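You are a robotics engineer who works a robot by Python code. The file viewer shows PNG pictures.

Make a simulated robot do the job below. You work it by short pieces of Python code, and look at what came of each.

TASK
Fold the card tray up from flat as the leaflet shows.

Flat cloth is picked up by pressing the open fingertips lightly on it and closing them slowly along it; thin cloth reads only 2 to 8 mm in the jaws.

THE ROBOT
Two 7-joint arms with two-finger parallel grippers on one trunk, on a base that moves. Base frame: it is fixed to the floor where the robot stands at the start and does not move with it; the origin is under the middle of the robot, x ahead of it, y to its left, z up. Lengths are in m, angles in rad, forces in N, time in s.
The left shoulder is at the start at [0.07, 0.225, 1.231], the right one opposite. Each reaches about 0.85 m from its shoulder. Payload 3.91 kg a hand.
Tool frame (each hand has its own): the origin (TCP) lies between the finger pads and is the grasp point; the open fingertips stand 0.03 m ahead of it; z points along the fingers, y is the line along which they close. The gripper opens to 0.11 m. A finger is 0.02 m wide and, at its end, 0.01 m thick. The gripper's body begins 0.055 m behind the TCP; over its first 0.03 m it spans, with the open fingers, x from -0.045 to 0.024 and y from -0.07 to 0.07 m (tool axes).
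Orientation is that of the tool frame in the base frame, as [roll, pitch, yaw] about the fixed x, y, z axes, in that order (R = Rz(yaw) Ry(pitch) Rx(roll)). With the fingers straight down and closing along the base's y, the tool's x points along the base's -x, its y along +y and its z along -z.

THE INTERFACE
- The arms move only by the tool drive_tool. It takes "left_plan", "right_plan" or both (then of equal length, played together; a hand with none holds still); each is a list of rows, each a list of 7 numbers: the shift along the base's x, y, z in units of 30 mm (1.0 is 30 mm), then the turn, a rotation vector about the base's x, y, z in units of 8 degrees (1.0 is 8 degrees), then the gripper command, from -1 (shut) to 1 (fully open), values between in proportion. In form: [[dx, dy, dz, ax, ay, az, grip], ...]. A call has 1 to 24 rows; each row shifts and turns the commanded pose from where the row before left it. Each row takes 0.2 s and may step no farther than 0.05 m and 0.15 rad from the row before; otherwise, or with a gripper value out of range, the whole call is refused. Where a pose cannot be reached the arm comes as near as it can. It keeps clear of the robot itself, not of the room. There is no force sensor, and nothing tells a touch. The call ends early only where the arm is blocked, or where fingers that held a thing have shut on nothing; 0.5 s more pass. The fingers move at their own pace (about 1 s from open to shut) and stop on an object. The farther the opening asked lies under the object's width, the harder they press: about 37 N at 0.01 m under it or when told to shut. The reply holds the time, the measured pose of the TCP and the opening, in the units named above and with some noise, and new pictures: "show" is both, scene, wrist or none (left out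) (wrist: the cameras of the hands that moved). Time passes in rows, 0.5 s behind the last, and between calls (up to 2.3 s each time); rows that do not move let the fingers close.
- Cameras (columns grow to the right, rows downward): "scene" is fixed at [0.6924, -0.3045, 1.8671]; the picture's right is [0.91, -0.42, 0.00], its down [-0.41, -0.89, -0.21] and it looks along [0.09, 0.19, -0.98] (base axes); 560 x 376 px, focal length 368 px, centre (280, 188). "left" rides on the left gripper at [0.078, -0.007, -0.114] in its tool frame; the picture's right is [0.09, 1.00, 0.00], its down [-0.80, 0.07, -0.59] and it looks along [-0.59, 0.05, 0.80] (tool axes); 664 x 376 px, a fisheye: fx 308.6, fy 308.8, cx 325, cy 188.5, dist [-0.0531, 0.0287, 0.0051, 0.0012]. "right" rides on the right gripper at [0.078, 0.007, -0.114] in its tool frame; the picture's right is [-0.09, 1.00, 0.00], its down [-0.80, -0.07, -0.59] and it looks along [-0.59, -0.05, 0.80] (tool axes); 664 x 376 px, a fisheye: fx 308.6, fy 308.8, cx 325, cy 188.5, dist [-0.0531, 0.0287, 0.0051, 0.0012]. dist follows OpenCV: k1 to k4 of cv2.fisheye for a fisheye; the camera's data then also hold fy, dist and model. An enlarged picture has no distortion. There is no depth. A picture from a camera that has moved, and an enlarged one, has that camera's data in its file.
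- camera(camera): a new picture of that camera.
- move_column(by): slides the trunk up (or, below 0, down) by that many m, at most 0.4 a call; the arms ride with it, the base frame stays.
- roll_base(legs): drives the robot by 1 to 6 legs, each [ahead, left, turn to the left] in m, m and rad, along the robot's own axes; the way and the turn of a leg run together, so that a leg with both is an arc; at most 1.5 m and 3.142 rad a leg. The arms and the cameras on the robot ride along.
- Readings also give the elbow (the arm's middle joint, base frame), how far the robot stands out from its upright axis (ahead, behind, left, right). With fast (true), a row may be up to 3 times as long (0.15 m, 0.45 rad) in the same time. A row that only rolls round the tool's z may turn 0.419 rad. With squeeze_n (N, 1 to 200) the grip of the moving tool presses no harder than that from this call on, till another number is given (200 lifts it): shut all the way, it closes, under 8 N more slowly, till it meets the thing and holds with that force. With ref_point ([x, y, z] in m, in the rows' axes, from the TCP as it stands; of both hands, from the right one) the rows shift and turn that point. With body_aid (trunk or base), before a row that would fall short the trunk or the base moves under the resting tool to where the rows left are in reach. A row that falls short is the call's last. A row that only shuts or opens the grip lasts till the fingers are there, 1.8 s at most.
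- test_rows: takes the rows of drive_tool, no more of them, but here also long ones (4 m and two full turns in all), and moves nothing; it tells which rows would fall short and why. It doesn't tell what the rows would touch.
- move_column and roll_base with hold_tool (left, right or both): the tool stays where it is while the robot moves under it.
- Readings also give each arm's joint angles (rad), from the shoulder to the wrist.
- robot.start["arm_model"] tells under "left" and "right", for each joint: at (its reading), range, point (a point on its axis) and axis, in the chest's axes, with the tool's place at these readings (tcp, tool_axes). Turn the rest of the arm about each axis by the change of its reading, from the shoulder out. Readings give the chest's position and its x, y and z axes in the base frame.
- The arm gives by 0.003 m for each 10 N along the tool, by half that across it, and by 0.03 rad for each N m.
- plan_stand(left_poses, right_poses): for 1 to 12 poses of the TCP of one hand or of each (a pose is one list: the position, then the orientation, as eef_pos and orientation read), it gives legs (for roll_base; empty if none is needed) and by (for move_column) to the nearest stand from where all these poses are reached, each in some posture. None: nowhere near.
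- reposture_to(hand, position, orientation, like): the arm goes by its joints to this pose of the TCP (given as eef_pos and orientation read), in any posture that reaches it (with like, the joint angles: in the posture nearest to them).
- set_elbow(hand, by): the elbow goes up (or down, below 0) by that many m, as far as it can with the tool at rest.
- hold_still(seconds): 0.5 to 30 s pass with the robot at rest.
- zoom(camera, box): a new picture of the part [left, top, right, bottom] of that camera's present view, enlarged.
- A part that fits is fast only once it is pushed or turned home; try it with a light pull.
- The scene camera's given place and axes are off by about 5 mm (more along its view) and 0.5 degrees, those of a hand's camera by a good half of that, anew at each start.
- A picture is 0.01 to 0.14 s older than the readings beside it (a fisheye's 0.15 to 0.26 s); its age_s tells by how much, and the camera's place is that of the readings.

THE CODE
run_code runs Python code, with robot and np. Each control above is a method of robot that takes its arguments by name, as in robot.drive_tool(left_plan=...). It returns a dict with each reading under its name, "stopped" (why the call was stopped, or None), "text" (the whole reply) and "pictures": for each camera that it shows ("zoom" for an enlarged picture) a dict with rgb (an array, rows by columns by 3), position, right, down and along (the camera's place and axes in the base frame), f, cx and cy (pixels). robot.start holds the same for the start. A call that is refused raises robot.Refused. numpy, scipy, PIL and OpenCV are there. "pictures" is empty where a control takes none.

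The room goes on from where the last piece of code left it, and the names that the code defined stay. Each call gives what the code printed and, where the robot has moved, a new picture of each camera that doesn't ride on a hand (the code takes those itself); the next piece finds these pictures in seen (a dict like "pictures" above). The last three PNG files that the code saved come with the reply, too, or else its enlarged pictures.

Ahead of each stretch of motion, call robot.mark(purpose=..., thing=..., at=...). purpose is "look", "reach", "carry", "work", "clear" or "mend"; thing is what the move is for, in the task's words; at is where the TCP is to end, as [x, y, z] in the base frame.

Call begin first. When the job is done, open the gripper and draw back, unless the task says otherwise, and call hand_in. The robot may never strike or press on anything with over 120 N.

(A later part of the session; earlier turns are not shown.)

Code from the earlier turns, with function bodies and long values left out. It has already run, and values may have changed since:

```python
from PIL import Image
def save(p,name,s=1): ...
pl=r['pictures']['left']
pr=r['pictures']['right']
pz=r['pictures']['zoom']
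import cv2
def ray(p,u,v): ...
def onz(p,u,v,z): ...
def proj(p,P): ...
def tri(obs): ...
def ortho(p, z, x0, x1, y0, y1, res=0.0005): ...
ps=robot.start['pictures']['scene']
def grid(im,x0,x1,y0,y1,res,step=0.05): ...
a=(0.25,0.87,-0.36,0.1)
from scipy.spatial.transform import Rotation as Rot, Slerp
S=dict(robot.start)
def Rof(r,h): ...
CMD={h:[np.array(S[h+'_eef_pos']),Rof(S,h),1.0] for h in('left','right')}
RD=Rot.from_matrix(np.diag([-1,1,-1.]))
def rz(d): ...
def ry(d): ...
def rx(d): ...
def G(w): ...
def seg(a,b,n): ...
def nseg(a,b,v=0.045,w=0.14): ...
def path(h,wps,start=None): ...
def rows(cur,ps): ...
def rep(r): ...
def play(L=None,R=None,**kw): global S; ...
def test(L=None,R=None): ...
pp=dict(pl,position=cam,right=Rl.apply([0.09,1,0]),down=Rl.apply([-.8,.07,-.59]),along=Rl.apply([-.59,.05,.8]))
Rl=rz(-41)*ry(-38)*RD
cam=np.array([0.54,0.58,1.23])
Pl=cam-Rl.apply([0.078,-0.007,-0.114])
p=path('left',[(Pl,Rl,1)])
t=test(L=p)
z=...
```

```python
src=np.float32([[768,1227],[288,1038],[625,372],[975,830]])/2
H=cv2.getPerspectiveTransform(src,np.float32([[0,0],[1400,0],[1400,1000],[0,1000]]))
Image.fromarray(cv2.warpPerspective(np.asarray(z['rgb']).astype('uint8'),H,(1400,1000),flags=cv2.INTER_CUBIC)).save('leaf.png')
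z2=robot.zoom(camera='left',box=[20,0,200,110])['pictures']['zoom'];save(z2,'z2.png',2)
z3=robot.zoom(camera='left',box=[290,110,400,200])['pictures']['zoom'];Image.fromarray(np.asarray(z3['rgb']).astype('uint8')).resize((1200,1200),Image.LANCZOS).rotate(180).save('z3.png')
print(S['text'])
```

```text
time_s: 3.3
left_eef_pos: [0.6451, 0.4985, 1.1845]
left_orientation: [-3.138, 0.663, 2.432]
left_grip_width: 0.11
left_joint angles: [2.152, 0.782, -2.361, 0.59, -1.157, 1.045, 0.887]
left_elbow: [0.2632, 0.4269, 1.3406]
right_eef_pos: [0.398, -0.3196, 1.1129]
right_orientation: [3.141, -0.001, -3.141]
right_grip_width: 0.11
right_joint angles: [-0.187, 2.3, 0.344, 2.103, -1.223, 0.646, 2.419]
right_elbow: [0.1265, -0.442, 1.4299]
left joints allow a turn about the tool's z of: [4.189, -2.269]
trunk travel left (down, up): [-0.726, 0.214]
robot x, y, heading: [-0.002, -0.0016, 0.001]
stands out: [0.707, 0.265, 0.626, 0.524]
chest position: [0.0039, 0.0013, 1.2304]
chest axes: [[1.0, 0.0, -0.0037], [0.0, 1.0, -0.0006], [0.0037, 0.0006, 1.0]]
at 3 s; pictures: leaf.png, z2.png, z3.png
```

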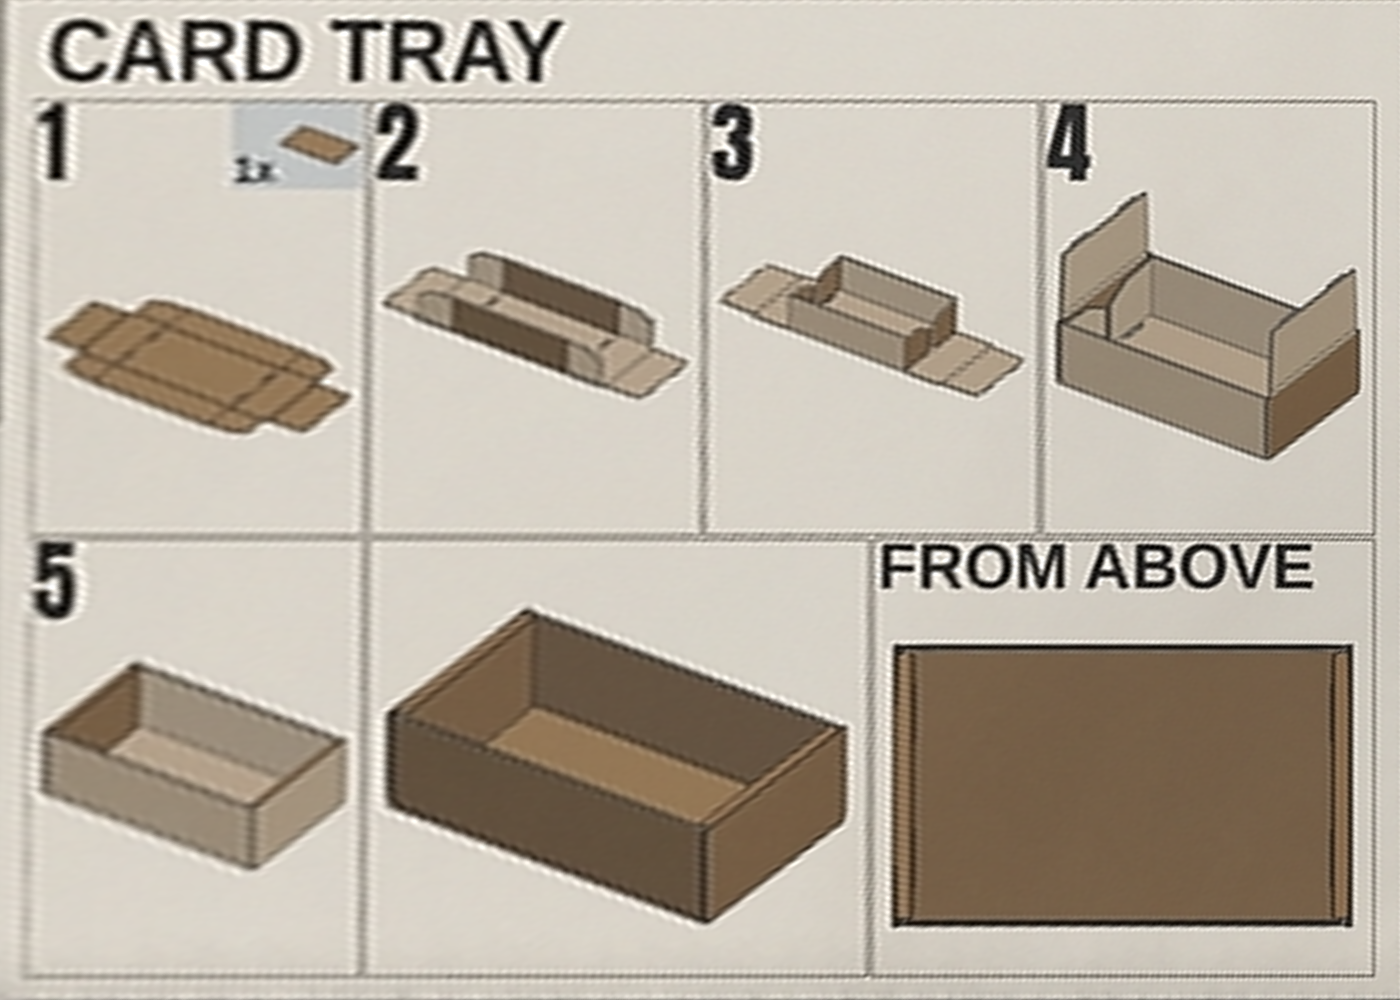

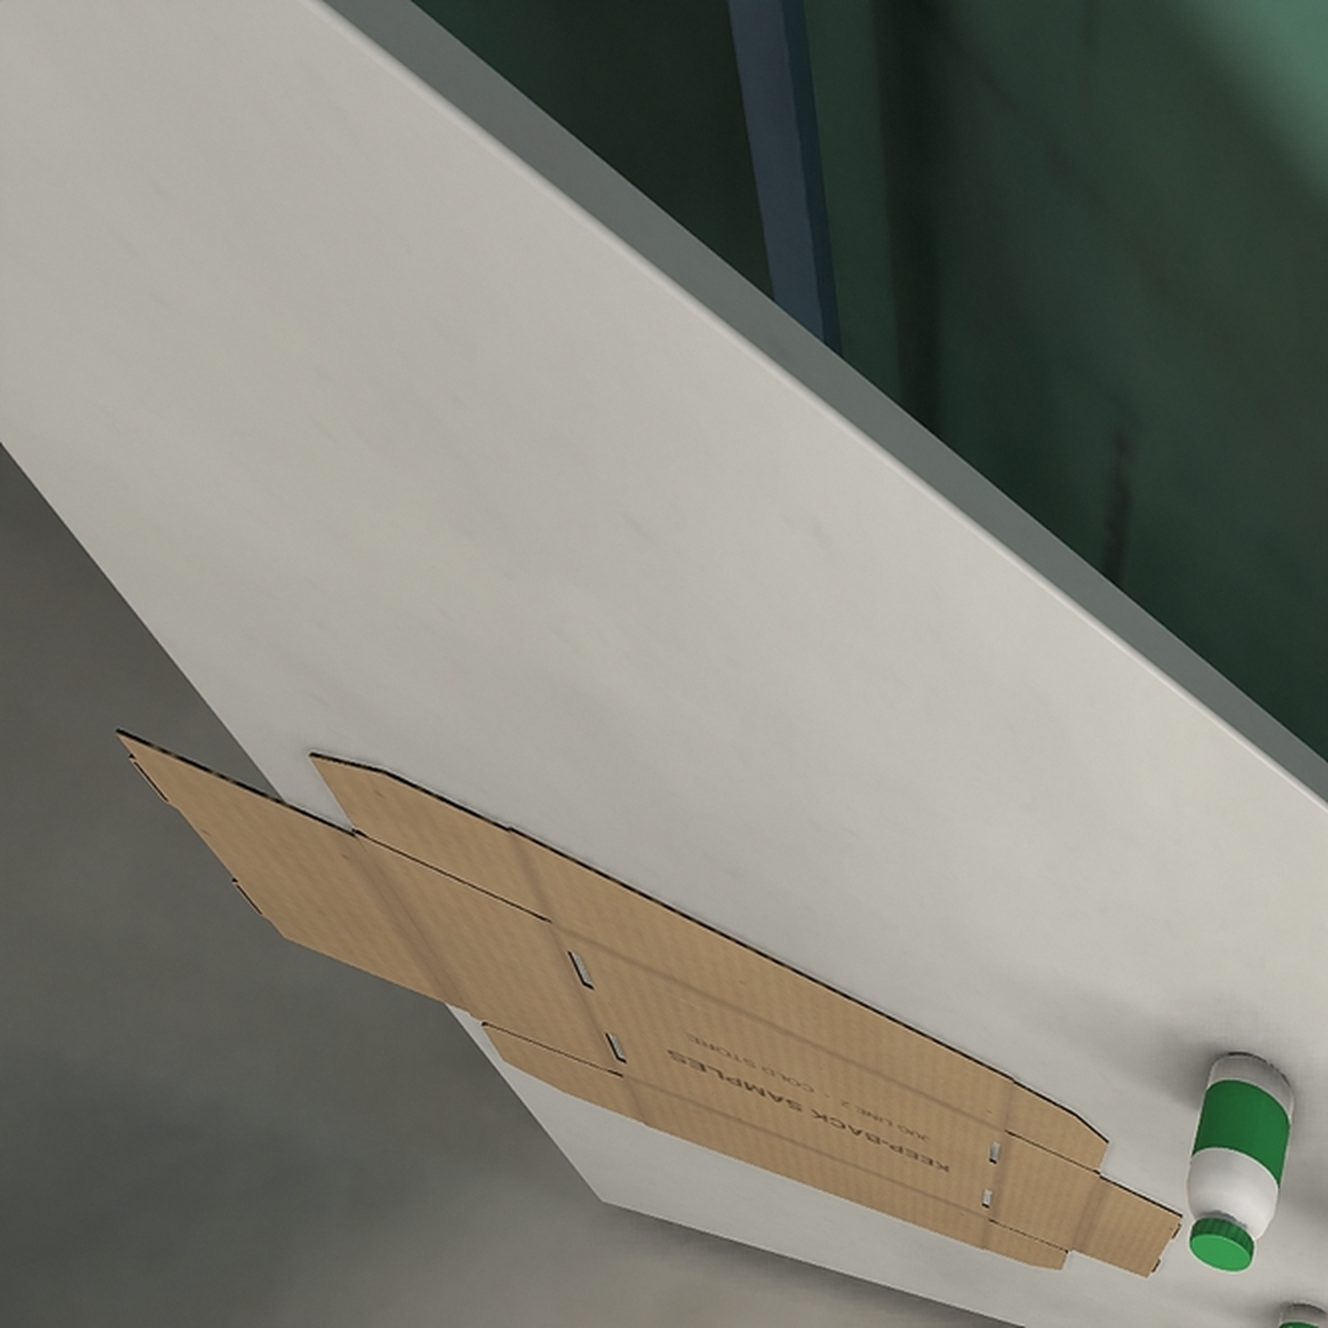

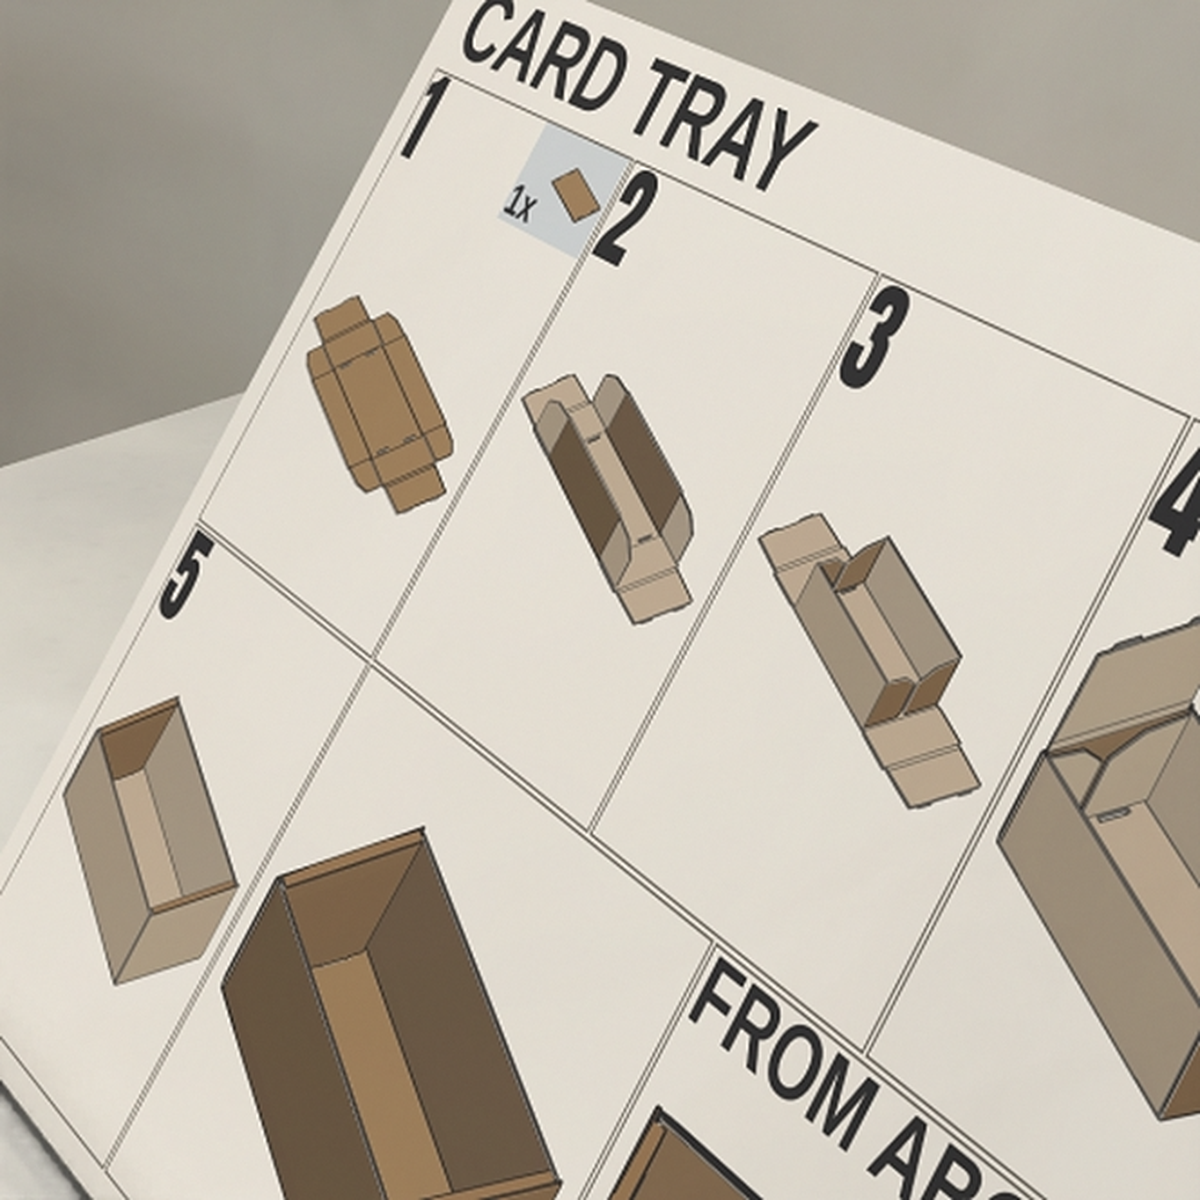

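```python
def zoom(cam,box): return robot.zoom(camera=cam,box=[int(b) for b in box])['pictures']['zoom']
def orthoF(plist,c,ang,z,u0,u1,v0,v1,res):
    us=np.arange(u0,u1,res);vs=np.arange(v1,v0,-res);U,V=np.meshgrid(us,vs)
    ca,sa=np.cos(np.radians(ang)),np.sin(np.radians(ang))
    P=np.stack([c[0]+ca*U.ravel()-sa*V.ravel(),c[1]+sa*U.ravel()+ca*V.ravel(),np.full(U.size,z)],-1)
    out=np.zeros(U.shape+(3,),'uint8')
    for p in plist:
        uv=proj(p,P).astype('float32');h,w=p['rgb'].shape[:2]
        m=((uv[:,0]>1)&(uv[:,0]<w-2)&(uv[:,1]>1)&(uv[:,1]<h-2)).reshape(U.shape)
        im=cv2.remap(np.asarray(p['rgb']).astype('uint8'),uv[:,0].reshape(U.shape),uv[:,1].reshape(U.shape),cv2.INTER_CUBIC)
        out[m]=im[m]
    return out
T0=[zoom('scene',[x,y,x+93,y+63]) for x,y in[(120,245),(120,200),(170,250),(170,205),(170,165),(205,160),(205,205)]]
a=(-0.27,0.27,-0.15,0.15)
Image.fromarray(grid(orthoF([pz]+T0,(0.5495,-0.131),12.5,0.805,*a,0.0004),*a,0.0004,0.05)).save('o1.png')
zr=zoom('right',[340,0,530,230]);zl=zoom('left',[20,0,120,80]);zl2=zoom('left',[100,10,200,100])
Image.fromarray(grid(orthoF([zr],(0.5495,-0.131),12.5,0.805,*a,0.0004),*a,0.0004,0.05)).save('o2.png')
Image.fromarray(grid(orthoF([z2,zl,zl2],(0.5495,-0.131),12.5,0.805,*a,0.0004),*a,0.0004,0.05)).save('o3.png')
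```

```text
at 3 s; pictures: o1.png, o2.png, o3.png
```

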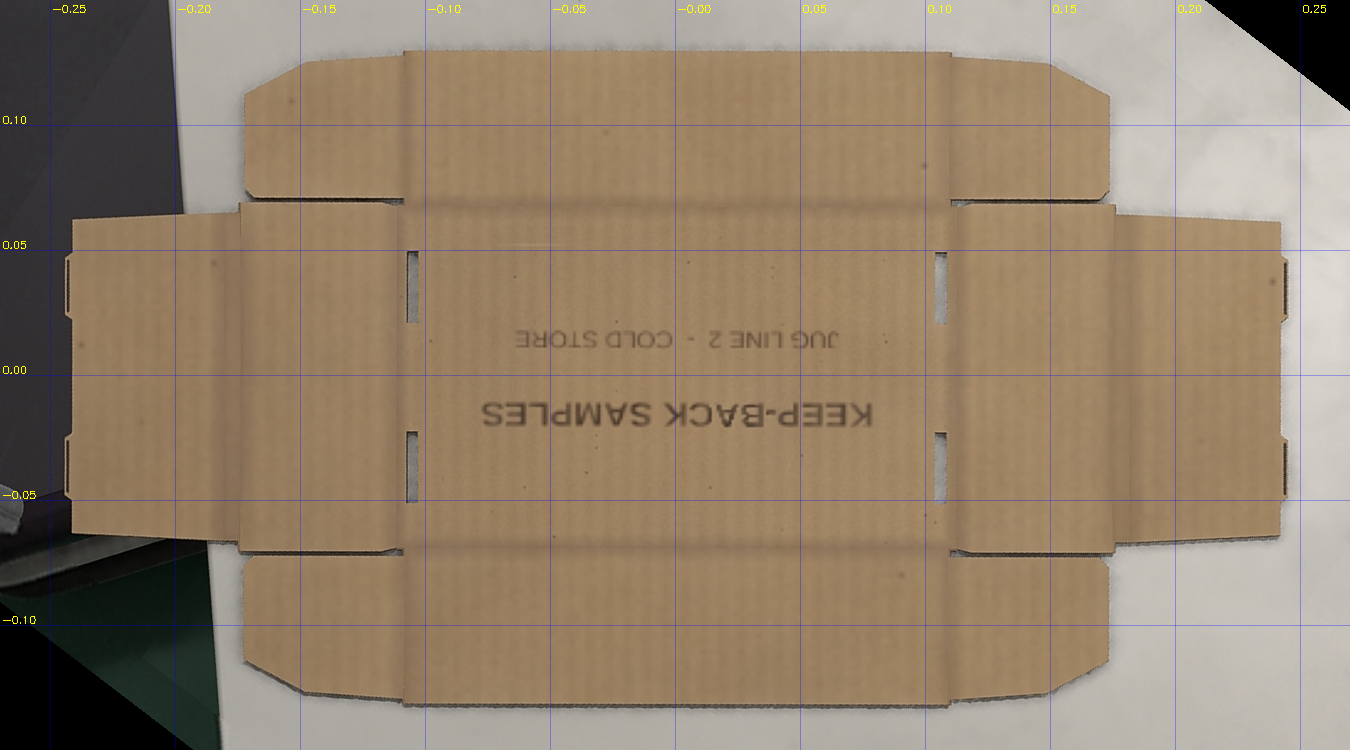

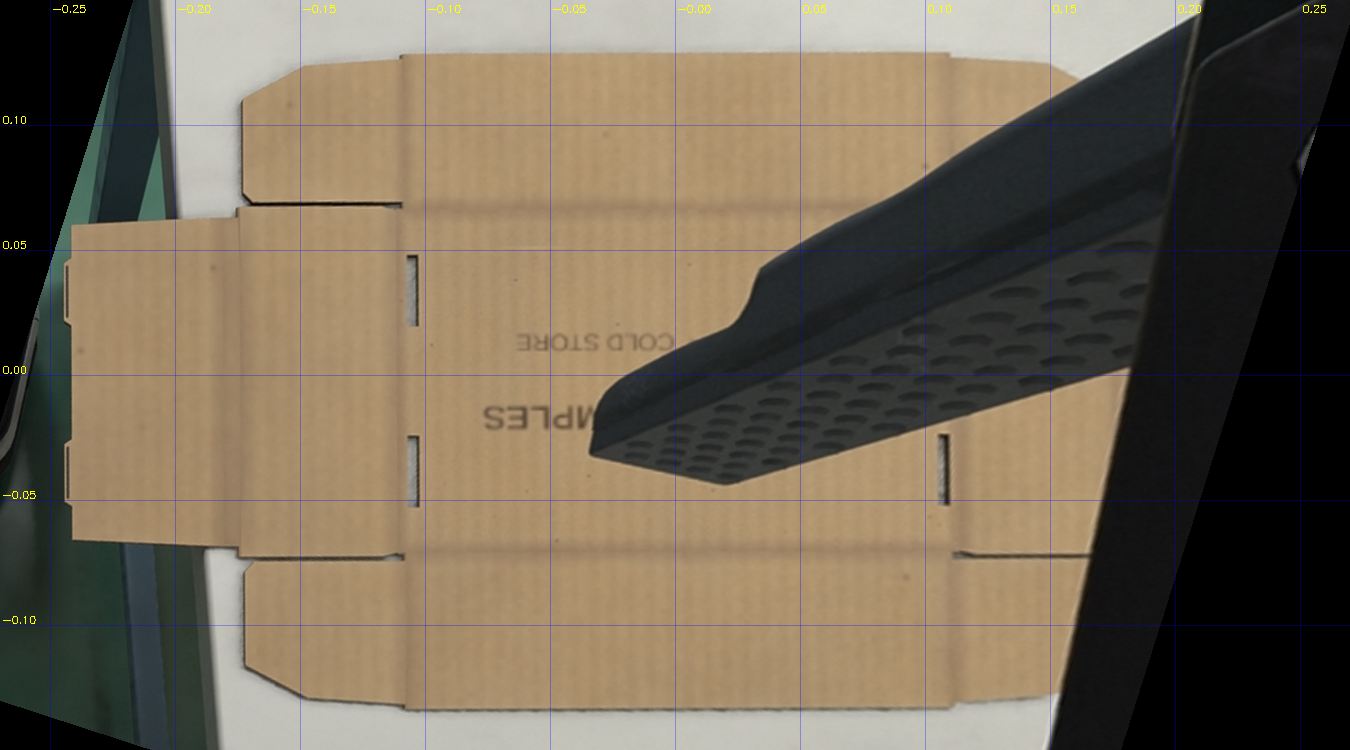

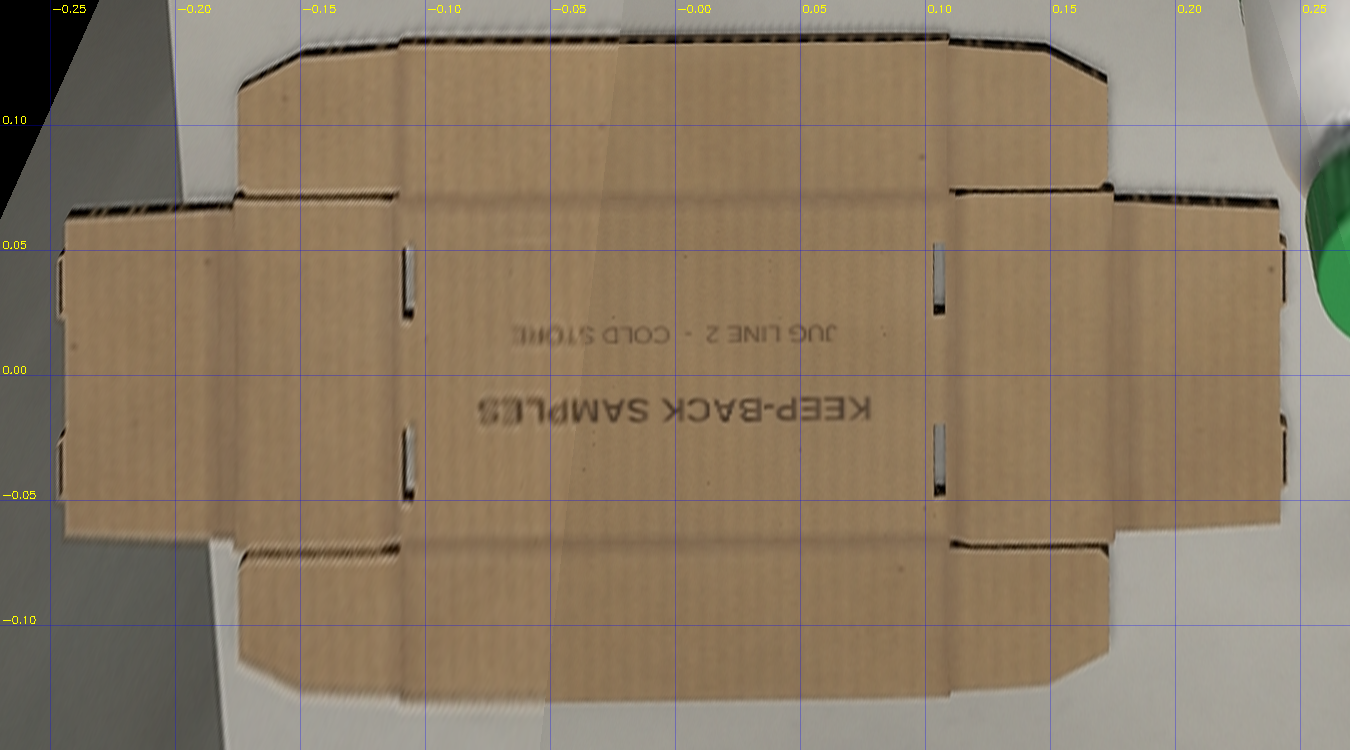

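```python
AM=robot.start['arm_model']
def fk(h,q,chest=None):
    m=AM[h];R=np.eye(3);t=np.zeros(3);pts=[]
    for i in range(7):
        p=np.array(m['point'][i]);ax=np.array(m['axis'][i]);ax=ax/np.linalg.norm(ax)
        pts.append(R@p+t)
        Ri=Rot.from_rotvec(ax*(q[i]-m['at'][i])).as_matrix()
        t=t+R@(p-Ri@p);R=R@Ri
    c=np.array(S['chest position']) if chest is None else chest;A=np.array(S['chest axes']).T
    return c+A@(R@np.array(m['tcp'])+t),A@R@np.array(m['tool_axes']).T,c+np.array(pts)@A.T
for h in('left','right'):
    p,R,pts=fk(h,S[h+'_joint angles']);print(p,S[h+'_eef_pos'],np.degrees((Rot.from_matrix(R)*Rof(S,h).inv()).magnitude()),pts[3])
from scipy.optimize import least_squares
def ik(h,P,R,q0,chest=None):
    lo,hi=np.array(AM[h]['range']).T;q0=np.clip(q0,lo+1e-3,hi-1e-3)
    def f(q):
        p,M,_=fk(h,q,chest)
        return np.r_[(p-P)*100,(Rot.from_matrix(M)*R.inv()).as_rotvec()*20,0.05*(q-q0),0.1*((q-(lo+hi)/2)/((hi-lo)/2))**5]
    s=least_squares(f,q0,bounds=(lo,hi),max_nfev=60);return s.x,np.linalg.norm(s.fun[:6])*10
TC=np.array([0.550,-0.132]);TA=12.6;ZT=0.802
def W(u,v,z): return np.r_[TC,ZT]+rz(TA).apply([u,v,z])
def ori(az,lean=0,laz=0):
    # tool x at azimuth az (tray frame); the wrist leans by lean toward azimuth laz
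    return rz(TA)*rz(laz)*ry(lean)*rz(-laz)*rz(az-180)*RD
def tip(P,R,off=(0,0,0.03)): return np.array(P)-R.apply(off)
for dz in(0,-0.08,0.05):
  ch=np.array(S['chest position'])+[0,0,dz];print(dz)
  for h,P,R in[('right',W(-0.03,-0.04,0),ori(-90,20,-90)),('left',W(-0.03,0.11,0),ori(0,5,90)),('left',W(-0.03,0.02,0.04),ori(0,30,90)),('left',W(-0.02,0.035,0),ori(90,20,90)),('right',W(-0.03,-0.11,0),ori(0,5,-90)),('right',W(-0.03,-0.02,0.04),ori(0,30,-90))]:
    q0=np.array(robot.start[h+'_joint angles']);q0[6]=0.5
    q,e=ik(h,tip(P,R),R,q0,ch);print(h,q.round(2),round(e,1),fk(h,q,ch)[2][3])
save(zoom('left',[150,105,240,195]),'z1.png',1.2)
save(zoom('left',[0,150,50,280]),'z2.png',1.2)
save(zoom('right',[410,115,490,195]),'z3.png',1.2)
```

```text
[0.6397 0.5    1.1868] [0.6451, 0.4985, 1.1845] 0.294431114184335 [0.2633 0.4293 1.3404]
[ 0.3928 -0.3185  1.1141] [0.398, -0.3196, 1.1129] 0.1399502728189788 [ 0.1259 -0.4413  1.4292]
0
right [-1.15  2.57  0.41  1.65 -0.27  0.44  0.93] 45.2 [ 0.3106 -0.3789  1.3187]
left [ 1.55  0.05 -2.03  1.27 -1.04  0.12 -0.09] 0.0 [0.3696 0.2246 1.2154]
left [ 1.48  0.19 -1.9   1.38 -0.7   0.06 -0.14] 0.0 [0.3659 0.2655 1.1977]
left [ 1.36  0.08 -1.78  1.15 -0.95 -0.01  1.28] 0.0 [0.3622 0.2318 1.1623]
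right [-1.15  2.57  0.44  1.6  -0.49  0.33 -0.75] 39.4 [ 0.3107 -0.3786  1.3189]
right [-1.15  2.57  0.42  1.59 -0.17  0.62 -0.58] 25.2 [ 0.3107 -0.3788  1.3187]
-0.08
right [-1.15  2.57  0.62  1.54 -0.58  0.62  0.84] 2.0 [ 0.3116 -0.3759  1.2413]
left [ 1.76  0.08 -2.03  1.41 -1.07  0.25  0.01] 0.0 [0.3662 0.2335 1.1979]
left [ 1.65  0.23 -1.85  1.49 -0.79  0.13 -0.03] 0.0 [0.3655 0.2767 1.1673]
left [ 1.55  0.12 -1.78  1.3  -1.01  0.09  1.43] 0.0 [0.3694 0.2437 1.1386]
right [-1.15  2.57  0.66  1.5  -0.85  0.46 -0.87] 2.4 [ 0.3117 -0.3754  1.2419]
right [-1.1   2.51  0.61  1.55 -0.47  0.77 -0.67] 0.0 [ 0.2988 -0.3894  1.2502]
0.05
right [-1.15  2.57  0.33  1.7  -0.17  0.33  0.94] 80.6 [ 0.3101 -0.3802  1.3678]
left [ 1.42  0.02 -2.03  1.14 -1.    0.06 -0.17] 0.0 [0.3649 0.215  1.2266]
left [ 1.38  0.15 -1.93  1.27 -0.63  0.04 -0.22] 0.0 [0.3619 0.2546 1.2163]
left [ 1.24  0.04 -1.78  1.02 -0.89 -0.04  1.17] 0.0 [0.3526 0.2187 1.1798]
right [-1.15  2.57  0.33  1.66 -0.34  0.25 -0.73] 72.1 [ 0.3101 -0.3803  1.3678]
right [-1.15  2.57  0.34  1.66 -0.08  0.49 -0.57] 58.6 [ 0.3102 -0.3801  1.3679]
at 3 s; pictures: z1.png, z2.png, z3.png
```

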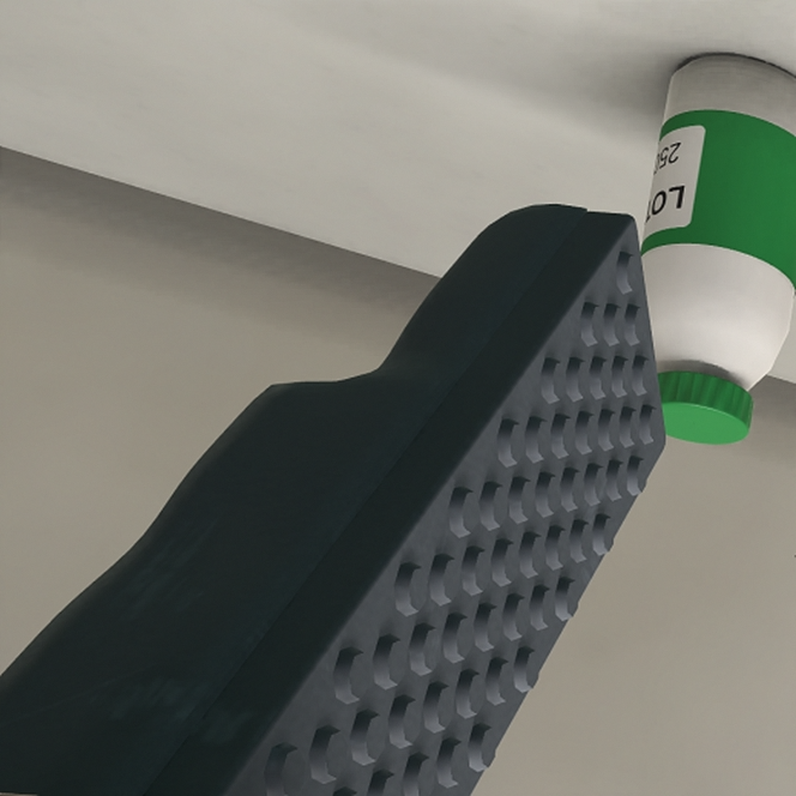

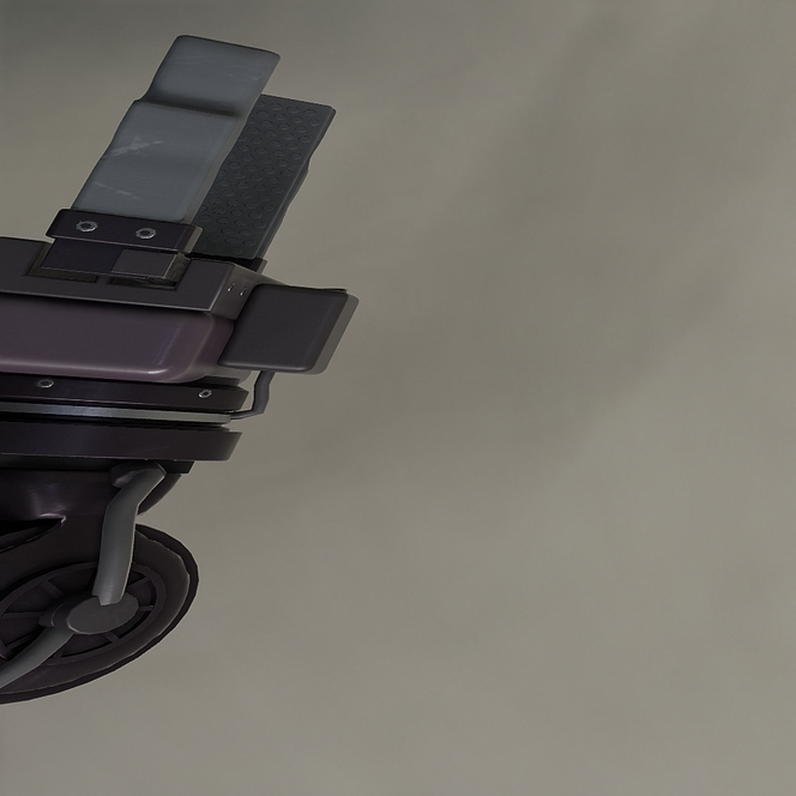

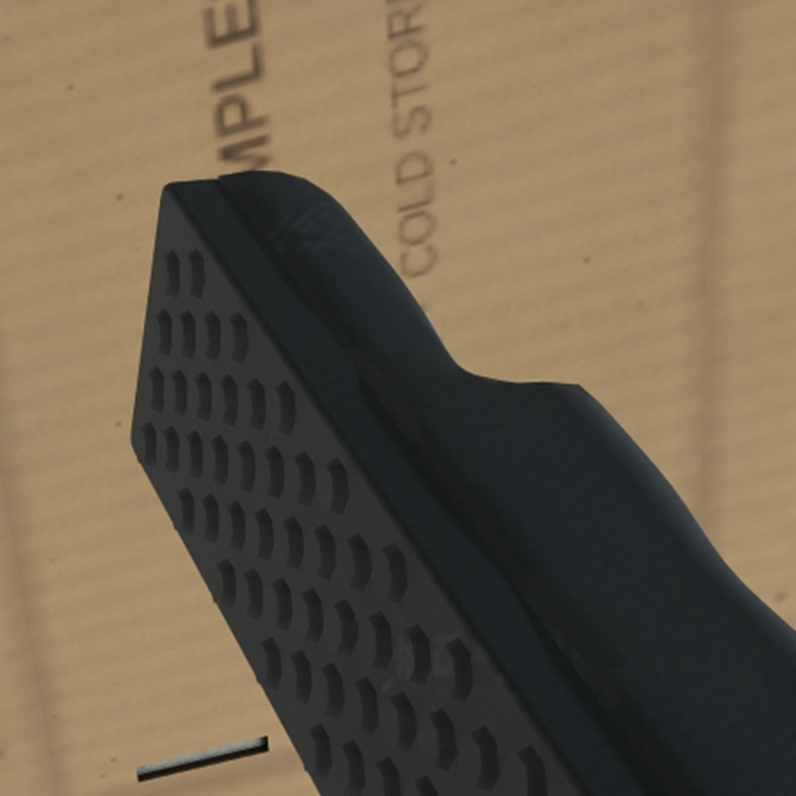

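```python
print('wall',onz(pr,384/1.5,2/1.5,0),onz(pr,421/1.5,80/1.5,0),onz(ps,470/2,735/2,0),onz(ps,800/2,428/2,0))
Rh=ori(-90,20,-90);Ph=tip(W(-0.02,-0.04,0.07),Rh)
q0=np.array(S['right_joint angles'])
for g in([1.7,0.6,-1.9,1.6,-0.7,0.2,0.9],[1.9,0.6,-2.2,1.6,-0.7,0.2,0.9],[1.3,0.6,-1.5,1.6,-0.7,0.2,0.9]):
    q,e=ik('right',Ph,Rh,np.array(g));print(q,e,fk('right',q)[2][3])
q,e=ik('right',Ph,Rh,np.array([1.7,0.6,-1.9,1.6,-0.7,0.2,0.9]))
for t in np.linspace(0,1,9):
    p,R,pts=fk('right',q0+(q-q0)*t);print(round(t,2),p,R[:,2],R[:,0],pts[3],pts[4])
for dz in(0,-0.1):
  ch=np.array(S['chest position'])+[0,0,dz];print(dz)
  for h,P,R in[('right',W(-0.03,-0.04,0),ori(-90,20,-90)),('right',W(-0.03,-0.11,0),ori(0,5,-90)),('right',W(-0.03,-0.02,0.04),ori(0,30,-90)),('right',W(0.2,-0.03,0),ori(-90,2,0)),('right',W(0.23,-0.03,0),ori(-90,3,0)),('right',W(0.12,0,0.08),ori(-90,15,0)),('right',W(0.15,-0.09,0.02),ori(-90,0,0)),('right',W(0.15,0.09,0.02),ori(-90,0,0)),('left',W(0.15,0.09,0.02),ori(90,0,0)),('left',W(-0.23,0,0),ori(90,20,180)),('right',W(-0.23,0,0),ori(-90,20,180)),('left',W(0.06,0.02,0),ori(90,20,90))]:
    qq,e=ik(h,tip(P,R),R,np.array([1.7,0.4,-1.9,1.4,-0.7,0.2,0.5]),ch);print(h,P,qq.round(2),round(e,1),fk(h,qq,ch)[2][3])
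```

```text
wall [ 0.3057 -0.578   0.    ] [ 0.538  -0.5095  0.    ] [ 0.3069 -0.6329  0.    ] [ 1.3617 -0.321   0.    ]
[ 1.6579  0.6846 -1.9875  1.3777 -1.0503  0.4415  0.5333] 0.0024171222399711548 [ 0.313  -0.3979  1.2445]
[ 1.6877  0.6766 -2.0384  1.387  -1.0131  0.4638  0.5567] 0.002111433974548521 [ 0.3137 -0.3963  1.251 ]
[ 1.6099  0.6949 -1.9065  1.3629 -1.1065  0.4047  0.4983] 0.003128611609162326 [ 0.3119 -0.4     1.2342]
0.0 [ 0.3928 -0.3185  1.1141] [ 0.0006  0.0014 -1.    ] [-1.     -0.0022 -0.0006] [ 0.1259 -0.4413  1.4292] [ 0.3586 -0.289   1.3639]
0.12 [ 0.3999 -0.3747  1.1057] [ 0.0999  0.1803 -0.9785] [-0.995   0.0208 -0.0977] [ 0.0826 -0.4809  1.384 ] [ 0.35   -0.3843  1.3553]
0.25 [ 0.4059 -0.4009  1.0711] [ 0.1749  0.3543 -0.9186] [-0.9815 -0.011  -0.1912] [ 0.0632 -0.508   1.3247] [ 0.3435 -0.4538  1.3132]
0.38 [ 0.4203 -0.3903  1.0224] [ 0.2015  0.5082 -0.8374] [-0.9512 -0.1027 -0.2912] [ 0.0714 -0.5213  1.2634] [ 0.3545 -0.4852  1.2512]
0.5 [ 0.443  -0.3466  0.9749] [ 0.1682  0.6245 -0.7627] [-0.8803 -0.253  -0.4013] [ 0.1049 -0.5204  1.2123] [ 0.3863 -0.4758  1.1898]
0.62 [ 0.4668 -0.2841  0.9381] [ 0.084   0.6826 -0.726 ] [-0.7363 -0.4484 -0.5067] [ 0.1568 -0.5058  1.1817] [ 0.4306 -0.4325  1.1458]
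0.75 [ 0.487  -0.2237  0.913 ] [-0.0188  0.6612 -0.75  ] [-0.4945 -0.6581 -0.5678] [ 0.2163 -0.4791  1.1773] [ 0.4751 -0.3696  1.126 ]
0.88 [ 0.508  -0.1862  0.8983] [-0.0891  0.5453 -0.8335] [-0.1621 -0.8336 -0.5281] [ 0.2718 -0.4424  1.1996] [ 0.5116 -0.304   1.1291]
1.0 [ 0.5414 -0.1854  0.9002] [-0.0746  0.3338 -0.9397] [ 0.205  -0.9171 -0.342 ] [ 0.313  -0.3979  1.2445] [ 0.539  -0.2497  1.1518]
0
right [ 0.5294 -0.1776  0.802 ] [ 1.47  0.67 -1.92  1.3  -1.    0.35  0.46] 0.0 [ 0.314  -0.3942  1.1992]
right [ 0.5447 -0.2459  0.802 ] [ 1.59  0.64 -2.09  1.3  -1.04  0.23 -1.09] 0.0 [ 0.3206 -0.3874  1.2257]
right [ 0.5251 -0.1581  0.842 ] [ 1.58  0.72 -2.03  1.36 -0.87  0.56 -1.04] 0.0 [ 0.3074 -0.4058  1.2241]
right [ 0.7517 -0.1176  0.802 ] [ 1.39 -0.13 -2.57  0.23 -0.73  0.76  0.7 ] 65.4 [ 0.3578 -0.1725  1.1625]
right [ 0.781  -0.1111  0.802 ] [ 1.39 -0.13 -2.57  0.21 -0.67  0.74  0.73] 88.0 [ 0.3574 -0.1727  1.1606]
right [ 0.6671 -0.1058  0.882 ] [ 1.6  -0.16 -2.57  0.41 -1.12  0.96  0.55] 47.4 [ 0.3639 -0.163   1.2225]
right [ 0.716  -0.1871  0.822 ] [ 1.44 -0.04 -2.57  0.26 -0.85  0.82  0.55] 29.1 [ 0.3637 -0.1982  1.1749]
right [ 0.6768 -0.0114  0.822 ] [ 1.45 -0.31 -2.57  0.3  -0.88  0.79  0.8 ] 27.4 [ 0.3475 -0.1207  1.1797]
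left [ 0.6768 -0.0114  0.822 ] [ 1.45 -0.35 -2.57  0.29 -0.86  0.78  1.29] 33.5 [0.3436 0.1154 1.1791]
left [ 0.3255 -0.1822  0.802 ] [ 1.21 -0.4  -1.8   1.31 -1.47 -0.62  1.96] 17.1 [0.3187 0.0923 1.1306]
right [ 0.3255 -0.1822  0.802 ] [ 1.22  1.15 -1.92  2.35 -0.83 -0.81  0.67] 0.0 [ 0.1968 -0.4894  1.1774]
left [ 0.6042 -0.0994  0.802 ] [ 1.37 -0.18 -1.89  0.57 -0.94  0.3   1.08] 0.0 [0.3542 0.1561 1.1658]
-0.1
right [ 0.5294 -0.1776  0.802 ] [ 1.73  0.73 -1.98  1.46 -1.09  0.45  0.56] 0.0 [ 0.3029 -0.4094  1.16  ]
right [ 0.5447 -0.2459  0.802 ] [ 1.85  0.68 -2.15  1.44 -1.15  0.34 -1.03] 0.0 [ 0.3063 -0.3983  1.1885]
right [ 0.5251 -0.1581  0.842 ] [ 1.81  0.78 -2.03  1.49 -1.    0.64 -0.97] 0.0 [ 0.2919 -0.4195  1.1757]
right [ 0.7517 -0.1176  0.802 ] [ 1.58 -0.13 -2.57  0.3  -0.88  0.87  0.63] 54.6 [ 0.3654 -0.1722  1.1167]
right [ 0.781  -0.1111  0.802 ] [ 1.56 -0.13 -2.57  0.27 -0.81  0.85  0.68] 76.3 [ 0.3651 -0.1722  1.1121]
right [ 0.6671 -0.1058  0.882 ] [ 1.8  -0.15 -2.57  0.51 -1.25  1.05  0.47] 48.2 [ 0.3602 -0.166   1.1816]
right [ 0.716  -0.1871  0.822 ] [ 1.63 -0.04 -2.57  0.35 -1.03  0.91  0.45] 22.2 [ 0.3691 -0.1996  1.1329]
right [ 0.6768 -0.0114  0.822 ] [ 1.66 -0.31 -2.57  0.39 -1.01  0.93  0.77] 18.8 [ 0.352  -0.1203  1.1387]
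left [ 0.6768 -0.0114  0.822 ] [ 1.66 -0.35 -2.57  0.38 -0.98  0.92  1.26] 24.5 [0.3479 0.1147 1.1375]
left [ 0.3255 -0.1822  0.802 ] [ 1.63 -0.4  -1.75  1.55 -1.47 -0.23  2.16] 22.8 [0.3376 0.0923 1.1425]
right [ 0.3255 -0.1822  0.802 ] [ 1.07  1.13 -1.3   2.51 -1.47 -0.56  1.07] 10.7 [ 0.1984 -0.4863  1.0668]
left [ 0.6042 -0.0994  0.802 ] [ 1.58 -0.07 -1.84  0.83 -1.05  0.32  1.22] 0.0 [0.3674 0.1882 1.128 ]
at 3 s; pictures: none, as the robot has not moved
```

```python
za=zoom('right',[200,0,400,120]);save(za,'z1.png',1.5)
zb=zoom('scene',[20,170,260,376]);save(zb,'z2.png',2)
zc=zoom('left',[380,0,520,110]);save(zc,'z3.png',1.5)
```

```text
at 3 s; pictures: z1.png, z2.png, z3.png
```

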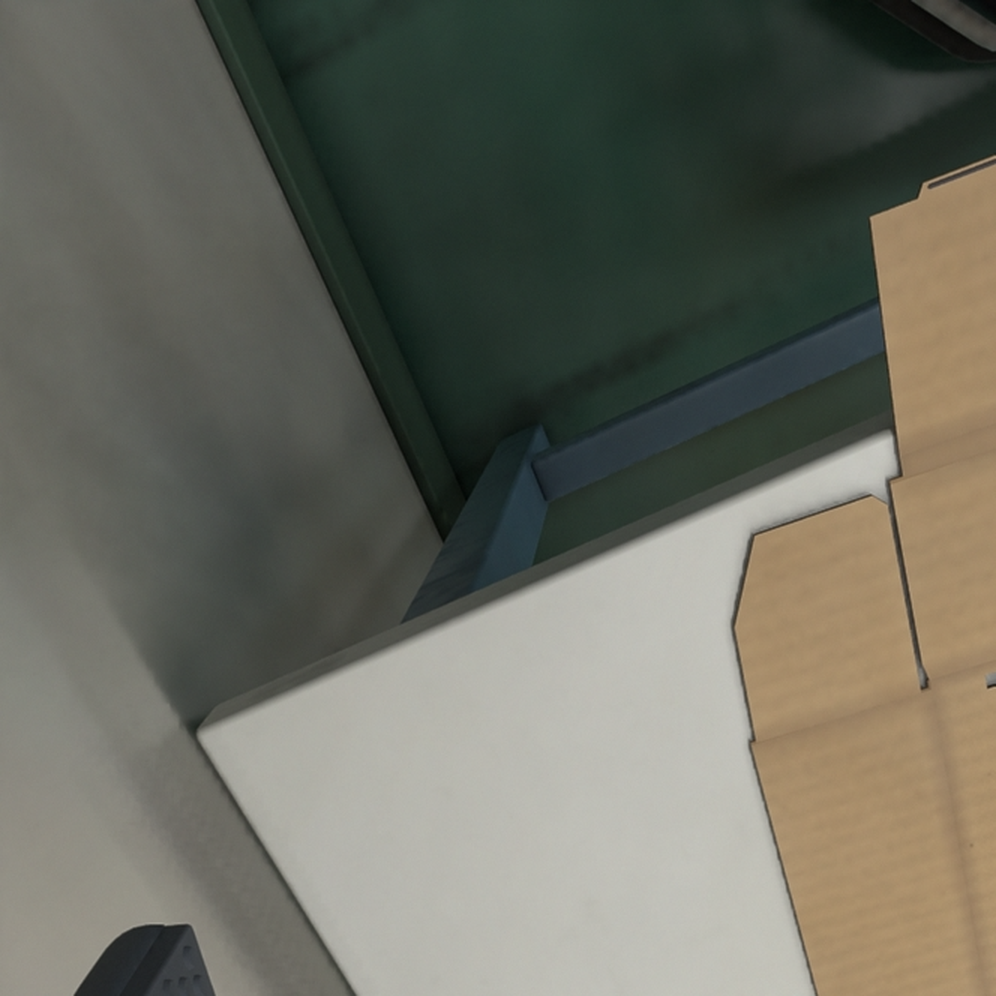

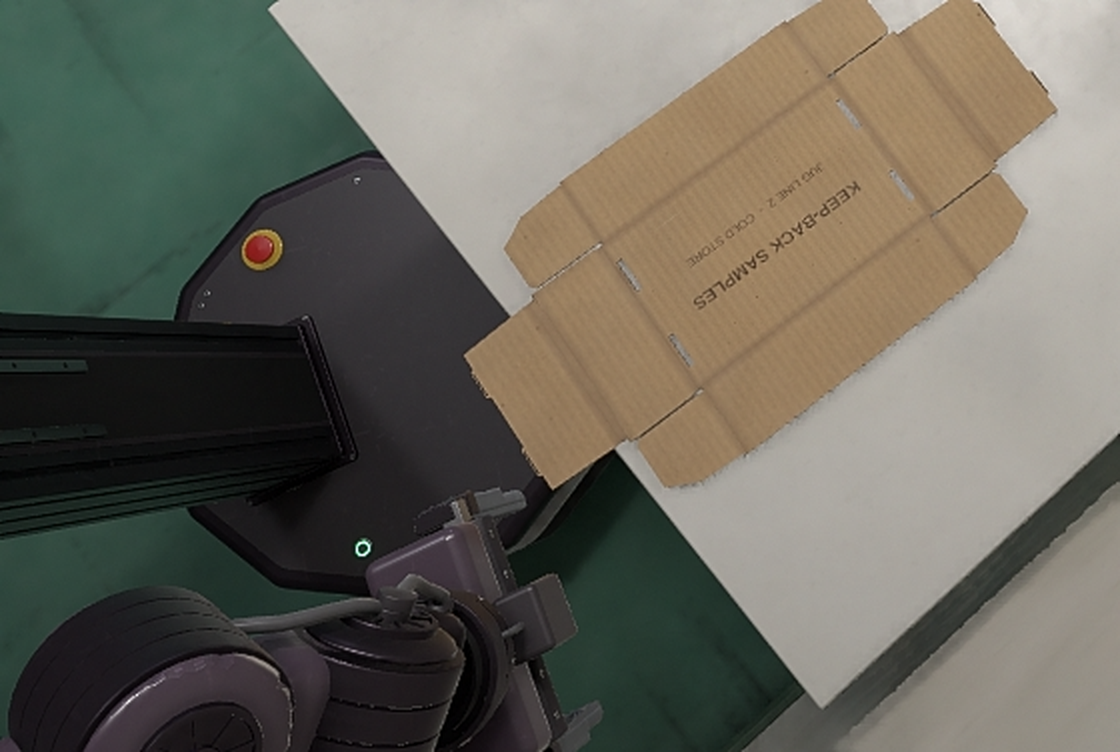

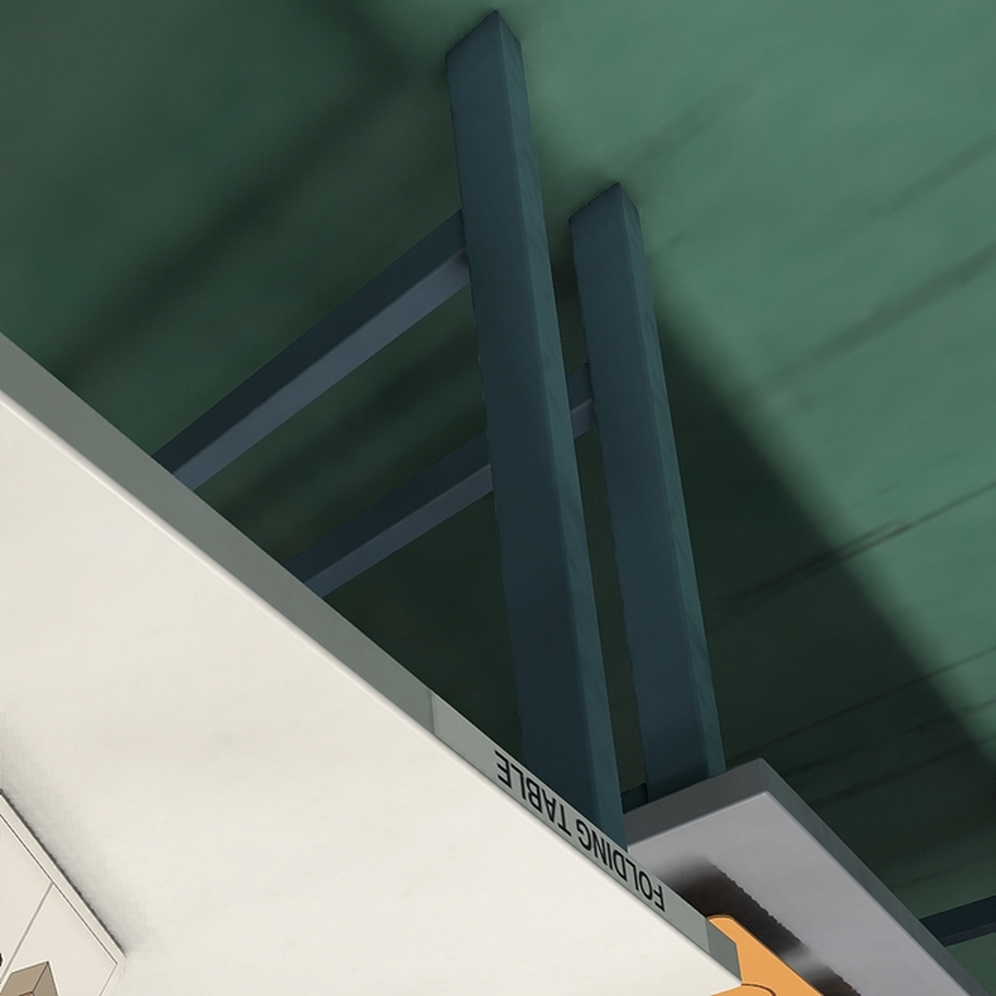

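```python
n=np.array([0.284,-0.959,0]);m=np.array([0.959,0.284,0])
for nm,P in[('skirt',onz(za,465/1.5,498/1.5,0)),('skirt',onz(za,248/1.5,2/1.5,0)),('leg',onz(za,540/1.5,424/1.5,0)),('leg',onz(za,503/1.5,440/1.5,0)),('corner',onz(za,198/1.5,734/1.5,ZT)),('cornerL',onz(zb,270/2,9/2,ZT)),('cornerR',onz(zb,823/2,708/2,ZT))]:
    print(nm,P,round(P@n,3),round(P@m,3))
for uv in[(370,152),(260,198),(178,292),(275,582),(520,540),(590,470)]: print(onz(zb,uv[0]/2,uv[1]/2,0.28))
```

```text
skirt [ 0.5173 -0.4809  0.    ] 0.608 0.359
skirt [ 0.1737 -0.5852  0.    ] 0.611 0.0
leg [ 0.465 -0.406  0.   ] 0.521 0.331
leg [ 0.4745 -0.4399  0.    ] 0.557 0.33
corner [ 0.4542 -0.475   0.802 ] 0.585 0.301
cornerL [0.2503 0.2065 0.802 ] -0.127 0.299
cornerR [ 0.4527 -0.4728  0.802 ] 0.582 0.3
[0.0865 0.2382 0.28  ]
[-0.0497  0.2408  0.28  ]
[-0.1708  0.1758  0.28  ]
[-0.1687 -0.1776  0.28  ]
[ 0.0951 -0.2509  0.28  ]
[ 0.1936 -0.2133  0.28  ]
at 3 s; pictures: none, as the robot has not moved
```

```python
def sync(hs=('left','right')):
    for h in hs: CMD[h]=[np.array(S[h+'_eef_pos']),Rof(S,h),CMD[h][2]]
UA=-0.03
Rh=ori(-90,20,-90);Ph=tip(W(UA,-0.04,0.08),Rh)
robot.mark(purpose='reach',thing='card tray floor',at=Ph.tolist())
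S=robot.roll_base(legs=[[-0.005,0.10,0]]);print(S['text']);sync()
q0=np.array(S['right_joint angles'])
q,e=ik('right',Ph,Rh,np.array([1.7,0.7,-2.0,1.5,-0.8,0.3,0.6]));print(q,e)
for t in np.linspace(0,1,9):
    p,R,pts=fk('right',q0+(q-q0)*t);print(round(t,2),p,round(pts[3]@n,3),round(pts[4]@n,3))
```

```text
time_s: 5.0
left_eef_pos: [0.639, 0.6005, 1.1832]
left_orientation: [-3.132, 0.667, 2.432]
left_grip_width: 0.11
left_joint angles: [2.15, 0.785, -2.358, 0.59, -1.155, 1.047, 0.887]
left_elbow: [0.2566, 0.5277, 1.3416]
right_eef_pos: [0.3929, -0.2184, 1.1138]
right_orientation: [-3.139, -0.002, -3.139]
right_grip_width: 0.11
right_joint angles: [-0.187, 2.302, 0.346, 2.103, -1.223, 0.646, 2.421]
right_elbow: [0.1204, -0.3442, 1.4292]
trunk travel left (down, up): [-0.726, 0.214]
robot x, y, heading: [-0.0024, 0.1016, -0.004]
stands out: [0.707, 0.265, 0.63, 0.522]
chest position: [-0.0007, 0.1035, 1.2313]
chest axes: [[1.0, 0.0003, -0.0039], [-0.0003, 1.0, -0.0024], [0.0039, 0.0024, 1.0]]
[ 1.709   0.8413 -2.0526  1.3089 -1.1241  0.5243  0.2938] 0.0031799456091656324
0.0 [ 0.3886 -0.216   1.1161] 0.359 0.279
0.12 [ 0.394  -0.2782  1.1121] 0.382 0.369
0.25 [ 0.3958 -0.3136  1.081 ] 0.401 0.438
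0.38 [ 0.4051 -0.3154  1.0332] 0.416 0.479
0.5 [ 0.4237 -0.2867  0.9835] 0.427 0.49
0.62 [ 0.4469 -0.2407  0.9426] 0.432 0.476
0.75 [ 0.4704 -0.1968  0.9146] 0.43 0.445
0.88 [ 0.4962 -0.1747  0.9012] 0.418 0.41
1.0 [ 0.5317 -0.1876  0.9102] 0.397 0.383
at 5 s; pictures: scene
```

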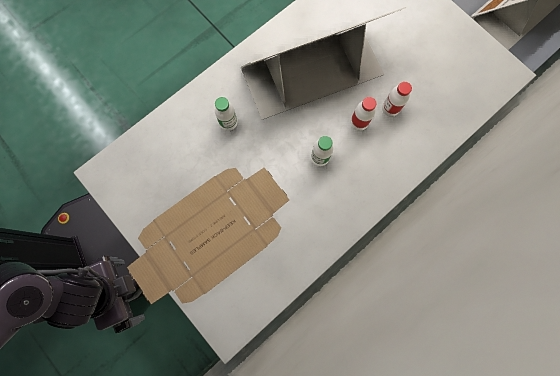

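```python
S=robot.reposture_to(hand='right',position=Ph.tolist(),orientation=Rh.as_euler('xyz').tolist(),like=q.tolist());sync();rep(S)
for dz in(0,-0.06):
  ch=np.array(S['chest position'])+[0,0,dz];print(dz)
  for h,P,R in[('left',W(UA,0.115,0),ori(0,5,90)),('left',W(UA,0.02,0.04),ori(0,30,90)),('left',W(UA,0.035,0),ori(90,20,90)),('right',W(UA,-0.115,0),ori(0,5,-90)),('right',W(UA,-0.02,0.04),ori(0,30,-90))]:
    qq,e=ik(h,tip(P,R),R,np.array([1.7,0.4,-1.9,1.4,-0.7,0.2,0.5]),ch);print(h,P,qq.round(2),round(e,1),fk(h,qq,ch)[2][3])
Rf=ori(0,6,90);print(Rf.as_matrix())
t=test(L=path('left',[(tip(W(UA,0.125,0.03),Rf),Rf,G(0.035))]),R=path('right',[(tip(W(UA,-0.04,0.015),Rh),Rh,G(0.09))]))
```

```text
t 9.8 stopped None
left [0.6397, 0.5984, 1.1844] err mm [0. 0. 0.] rot deg [0. 0. 0.] w 0.11 q [2.15, 0.791, -2.347, 0.593, -1.164, 1.037, 0.878] el [0.2607, 0.5295, 1.3424]
right [0.5318, -0.1859, 0.9109] err mm [0. 0. 0.] rot deg [0. 0. 0.] w 0.11 q [1.674, 0.867, -1.969, 1.335, -1.171, 0.473, 0.29] el [0.2738, -0.342, 1.2444]
0
left [ 0.4956 -0.0263  0.802 ] [ 1.47 -0.27 -1.99  0.88 -1.11  0.18 -0.13] 0.0 [0.3474 0.2287 1.1934]
left [ 0.5164 -0.119   0.842 ] [ 1.44 -0.14 -1.88  1.03 -0.73  0.1  -0.12] 0.0 [0.3566 0.266  1.1858]
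left [ 0.5131 -0.1044  0.802 ] [ 1.29 -0.28 -1.71  0.72 -1.   -0.02  1.2 ] 0.0 [0.3359 0.2234 1.1495]
right [ 0.5458 -0.2508  0.802 ] [ 1.58  0.76 -2.11  1.15 -1.05  0.3  -1.34] 0.0 [ 0.2944 -0.3182  1.2231]
right [ 0.5251 -0.1581  0.842 ] [ 1.6   0.81 -2.09  1.22 -0.96  0.69 -1.28] 0.0 [ 0.2851 -0.3288  1.2281]
-0.06
left [ 0.4956 -0.0263  0.802 ] [ 1.64 -0.24 -2.01  1.03 -1.12  0.29 -0.02] 0.0 [0.3528 0.2382 1.1832]
left [ 0.5164 -0.119   0.842 ] [ 1.58 -0.11 -1.86  1.14 -0.78  0.15 -0.02] 0.0 [0.3619 0.2756 1.1669]
left [ 0.5131 -0.1044  0.802 ] [ 1.44 -0.23 -1.74  0.89 -1.05  0.06  1.36] 0.0 [0.35   0.2375 1.1315]
right [ 0.5458 -0.2508  0.802 ] [ 1.74  0.8  -2.15  1.25 -1.14  0.34 -1.32] 0.0 [ 0.2846 -0.3278  1.1978]
right [ 0.5251 -0.1581  0.842 ] [ 1.75  0.85 -2.1   1.31 -1.05  0.72 -1.26] 0.0 [ 0.2742 -0.3382  1.199 ]
[[ 0.9759  0.2169  0.0228]
 [ 0.2181 -0.9706 -0.102 ]
 [-0.      0.1045 -0.9945]]
every row is in reach
at 10 s; pictures: scene
```

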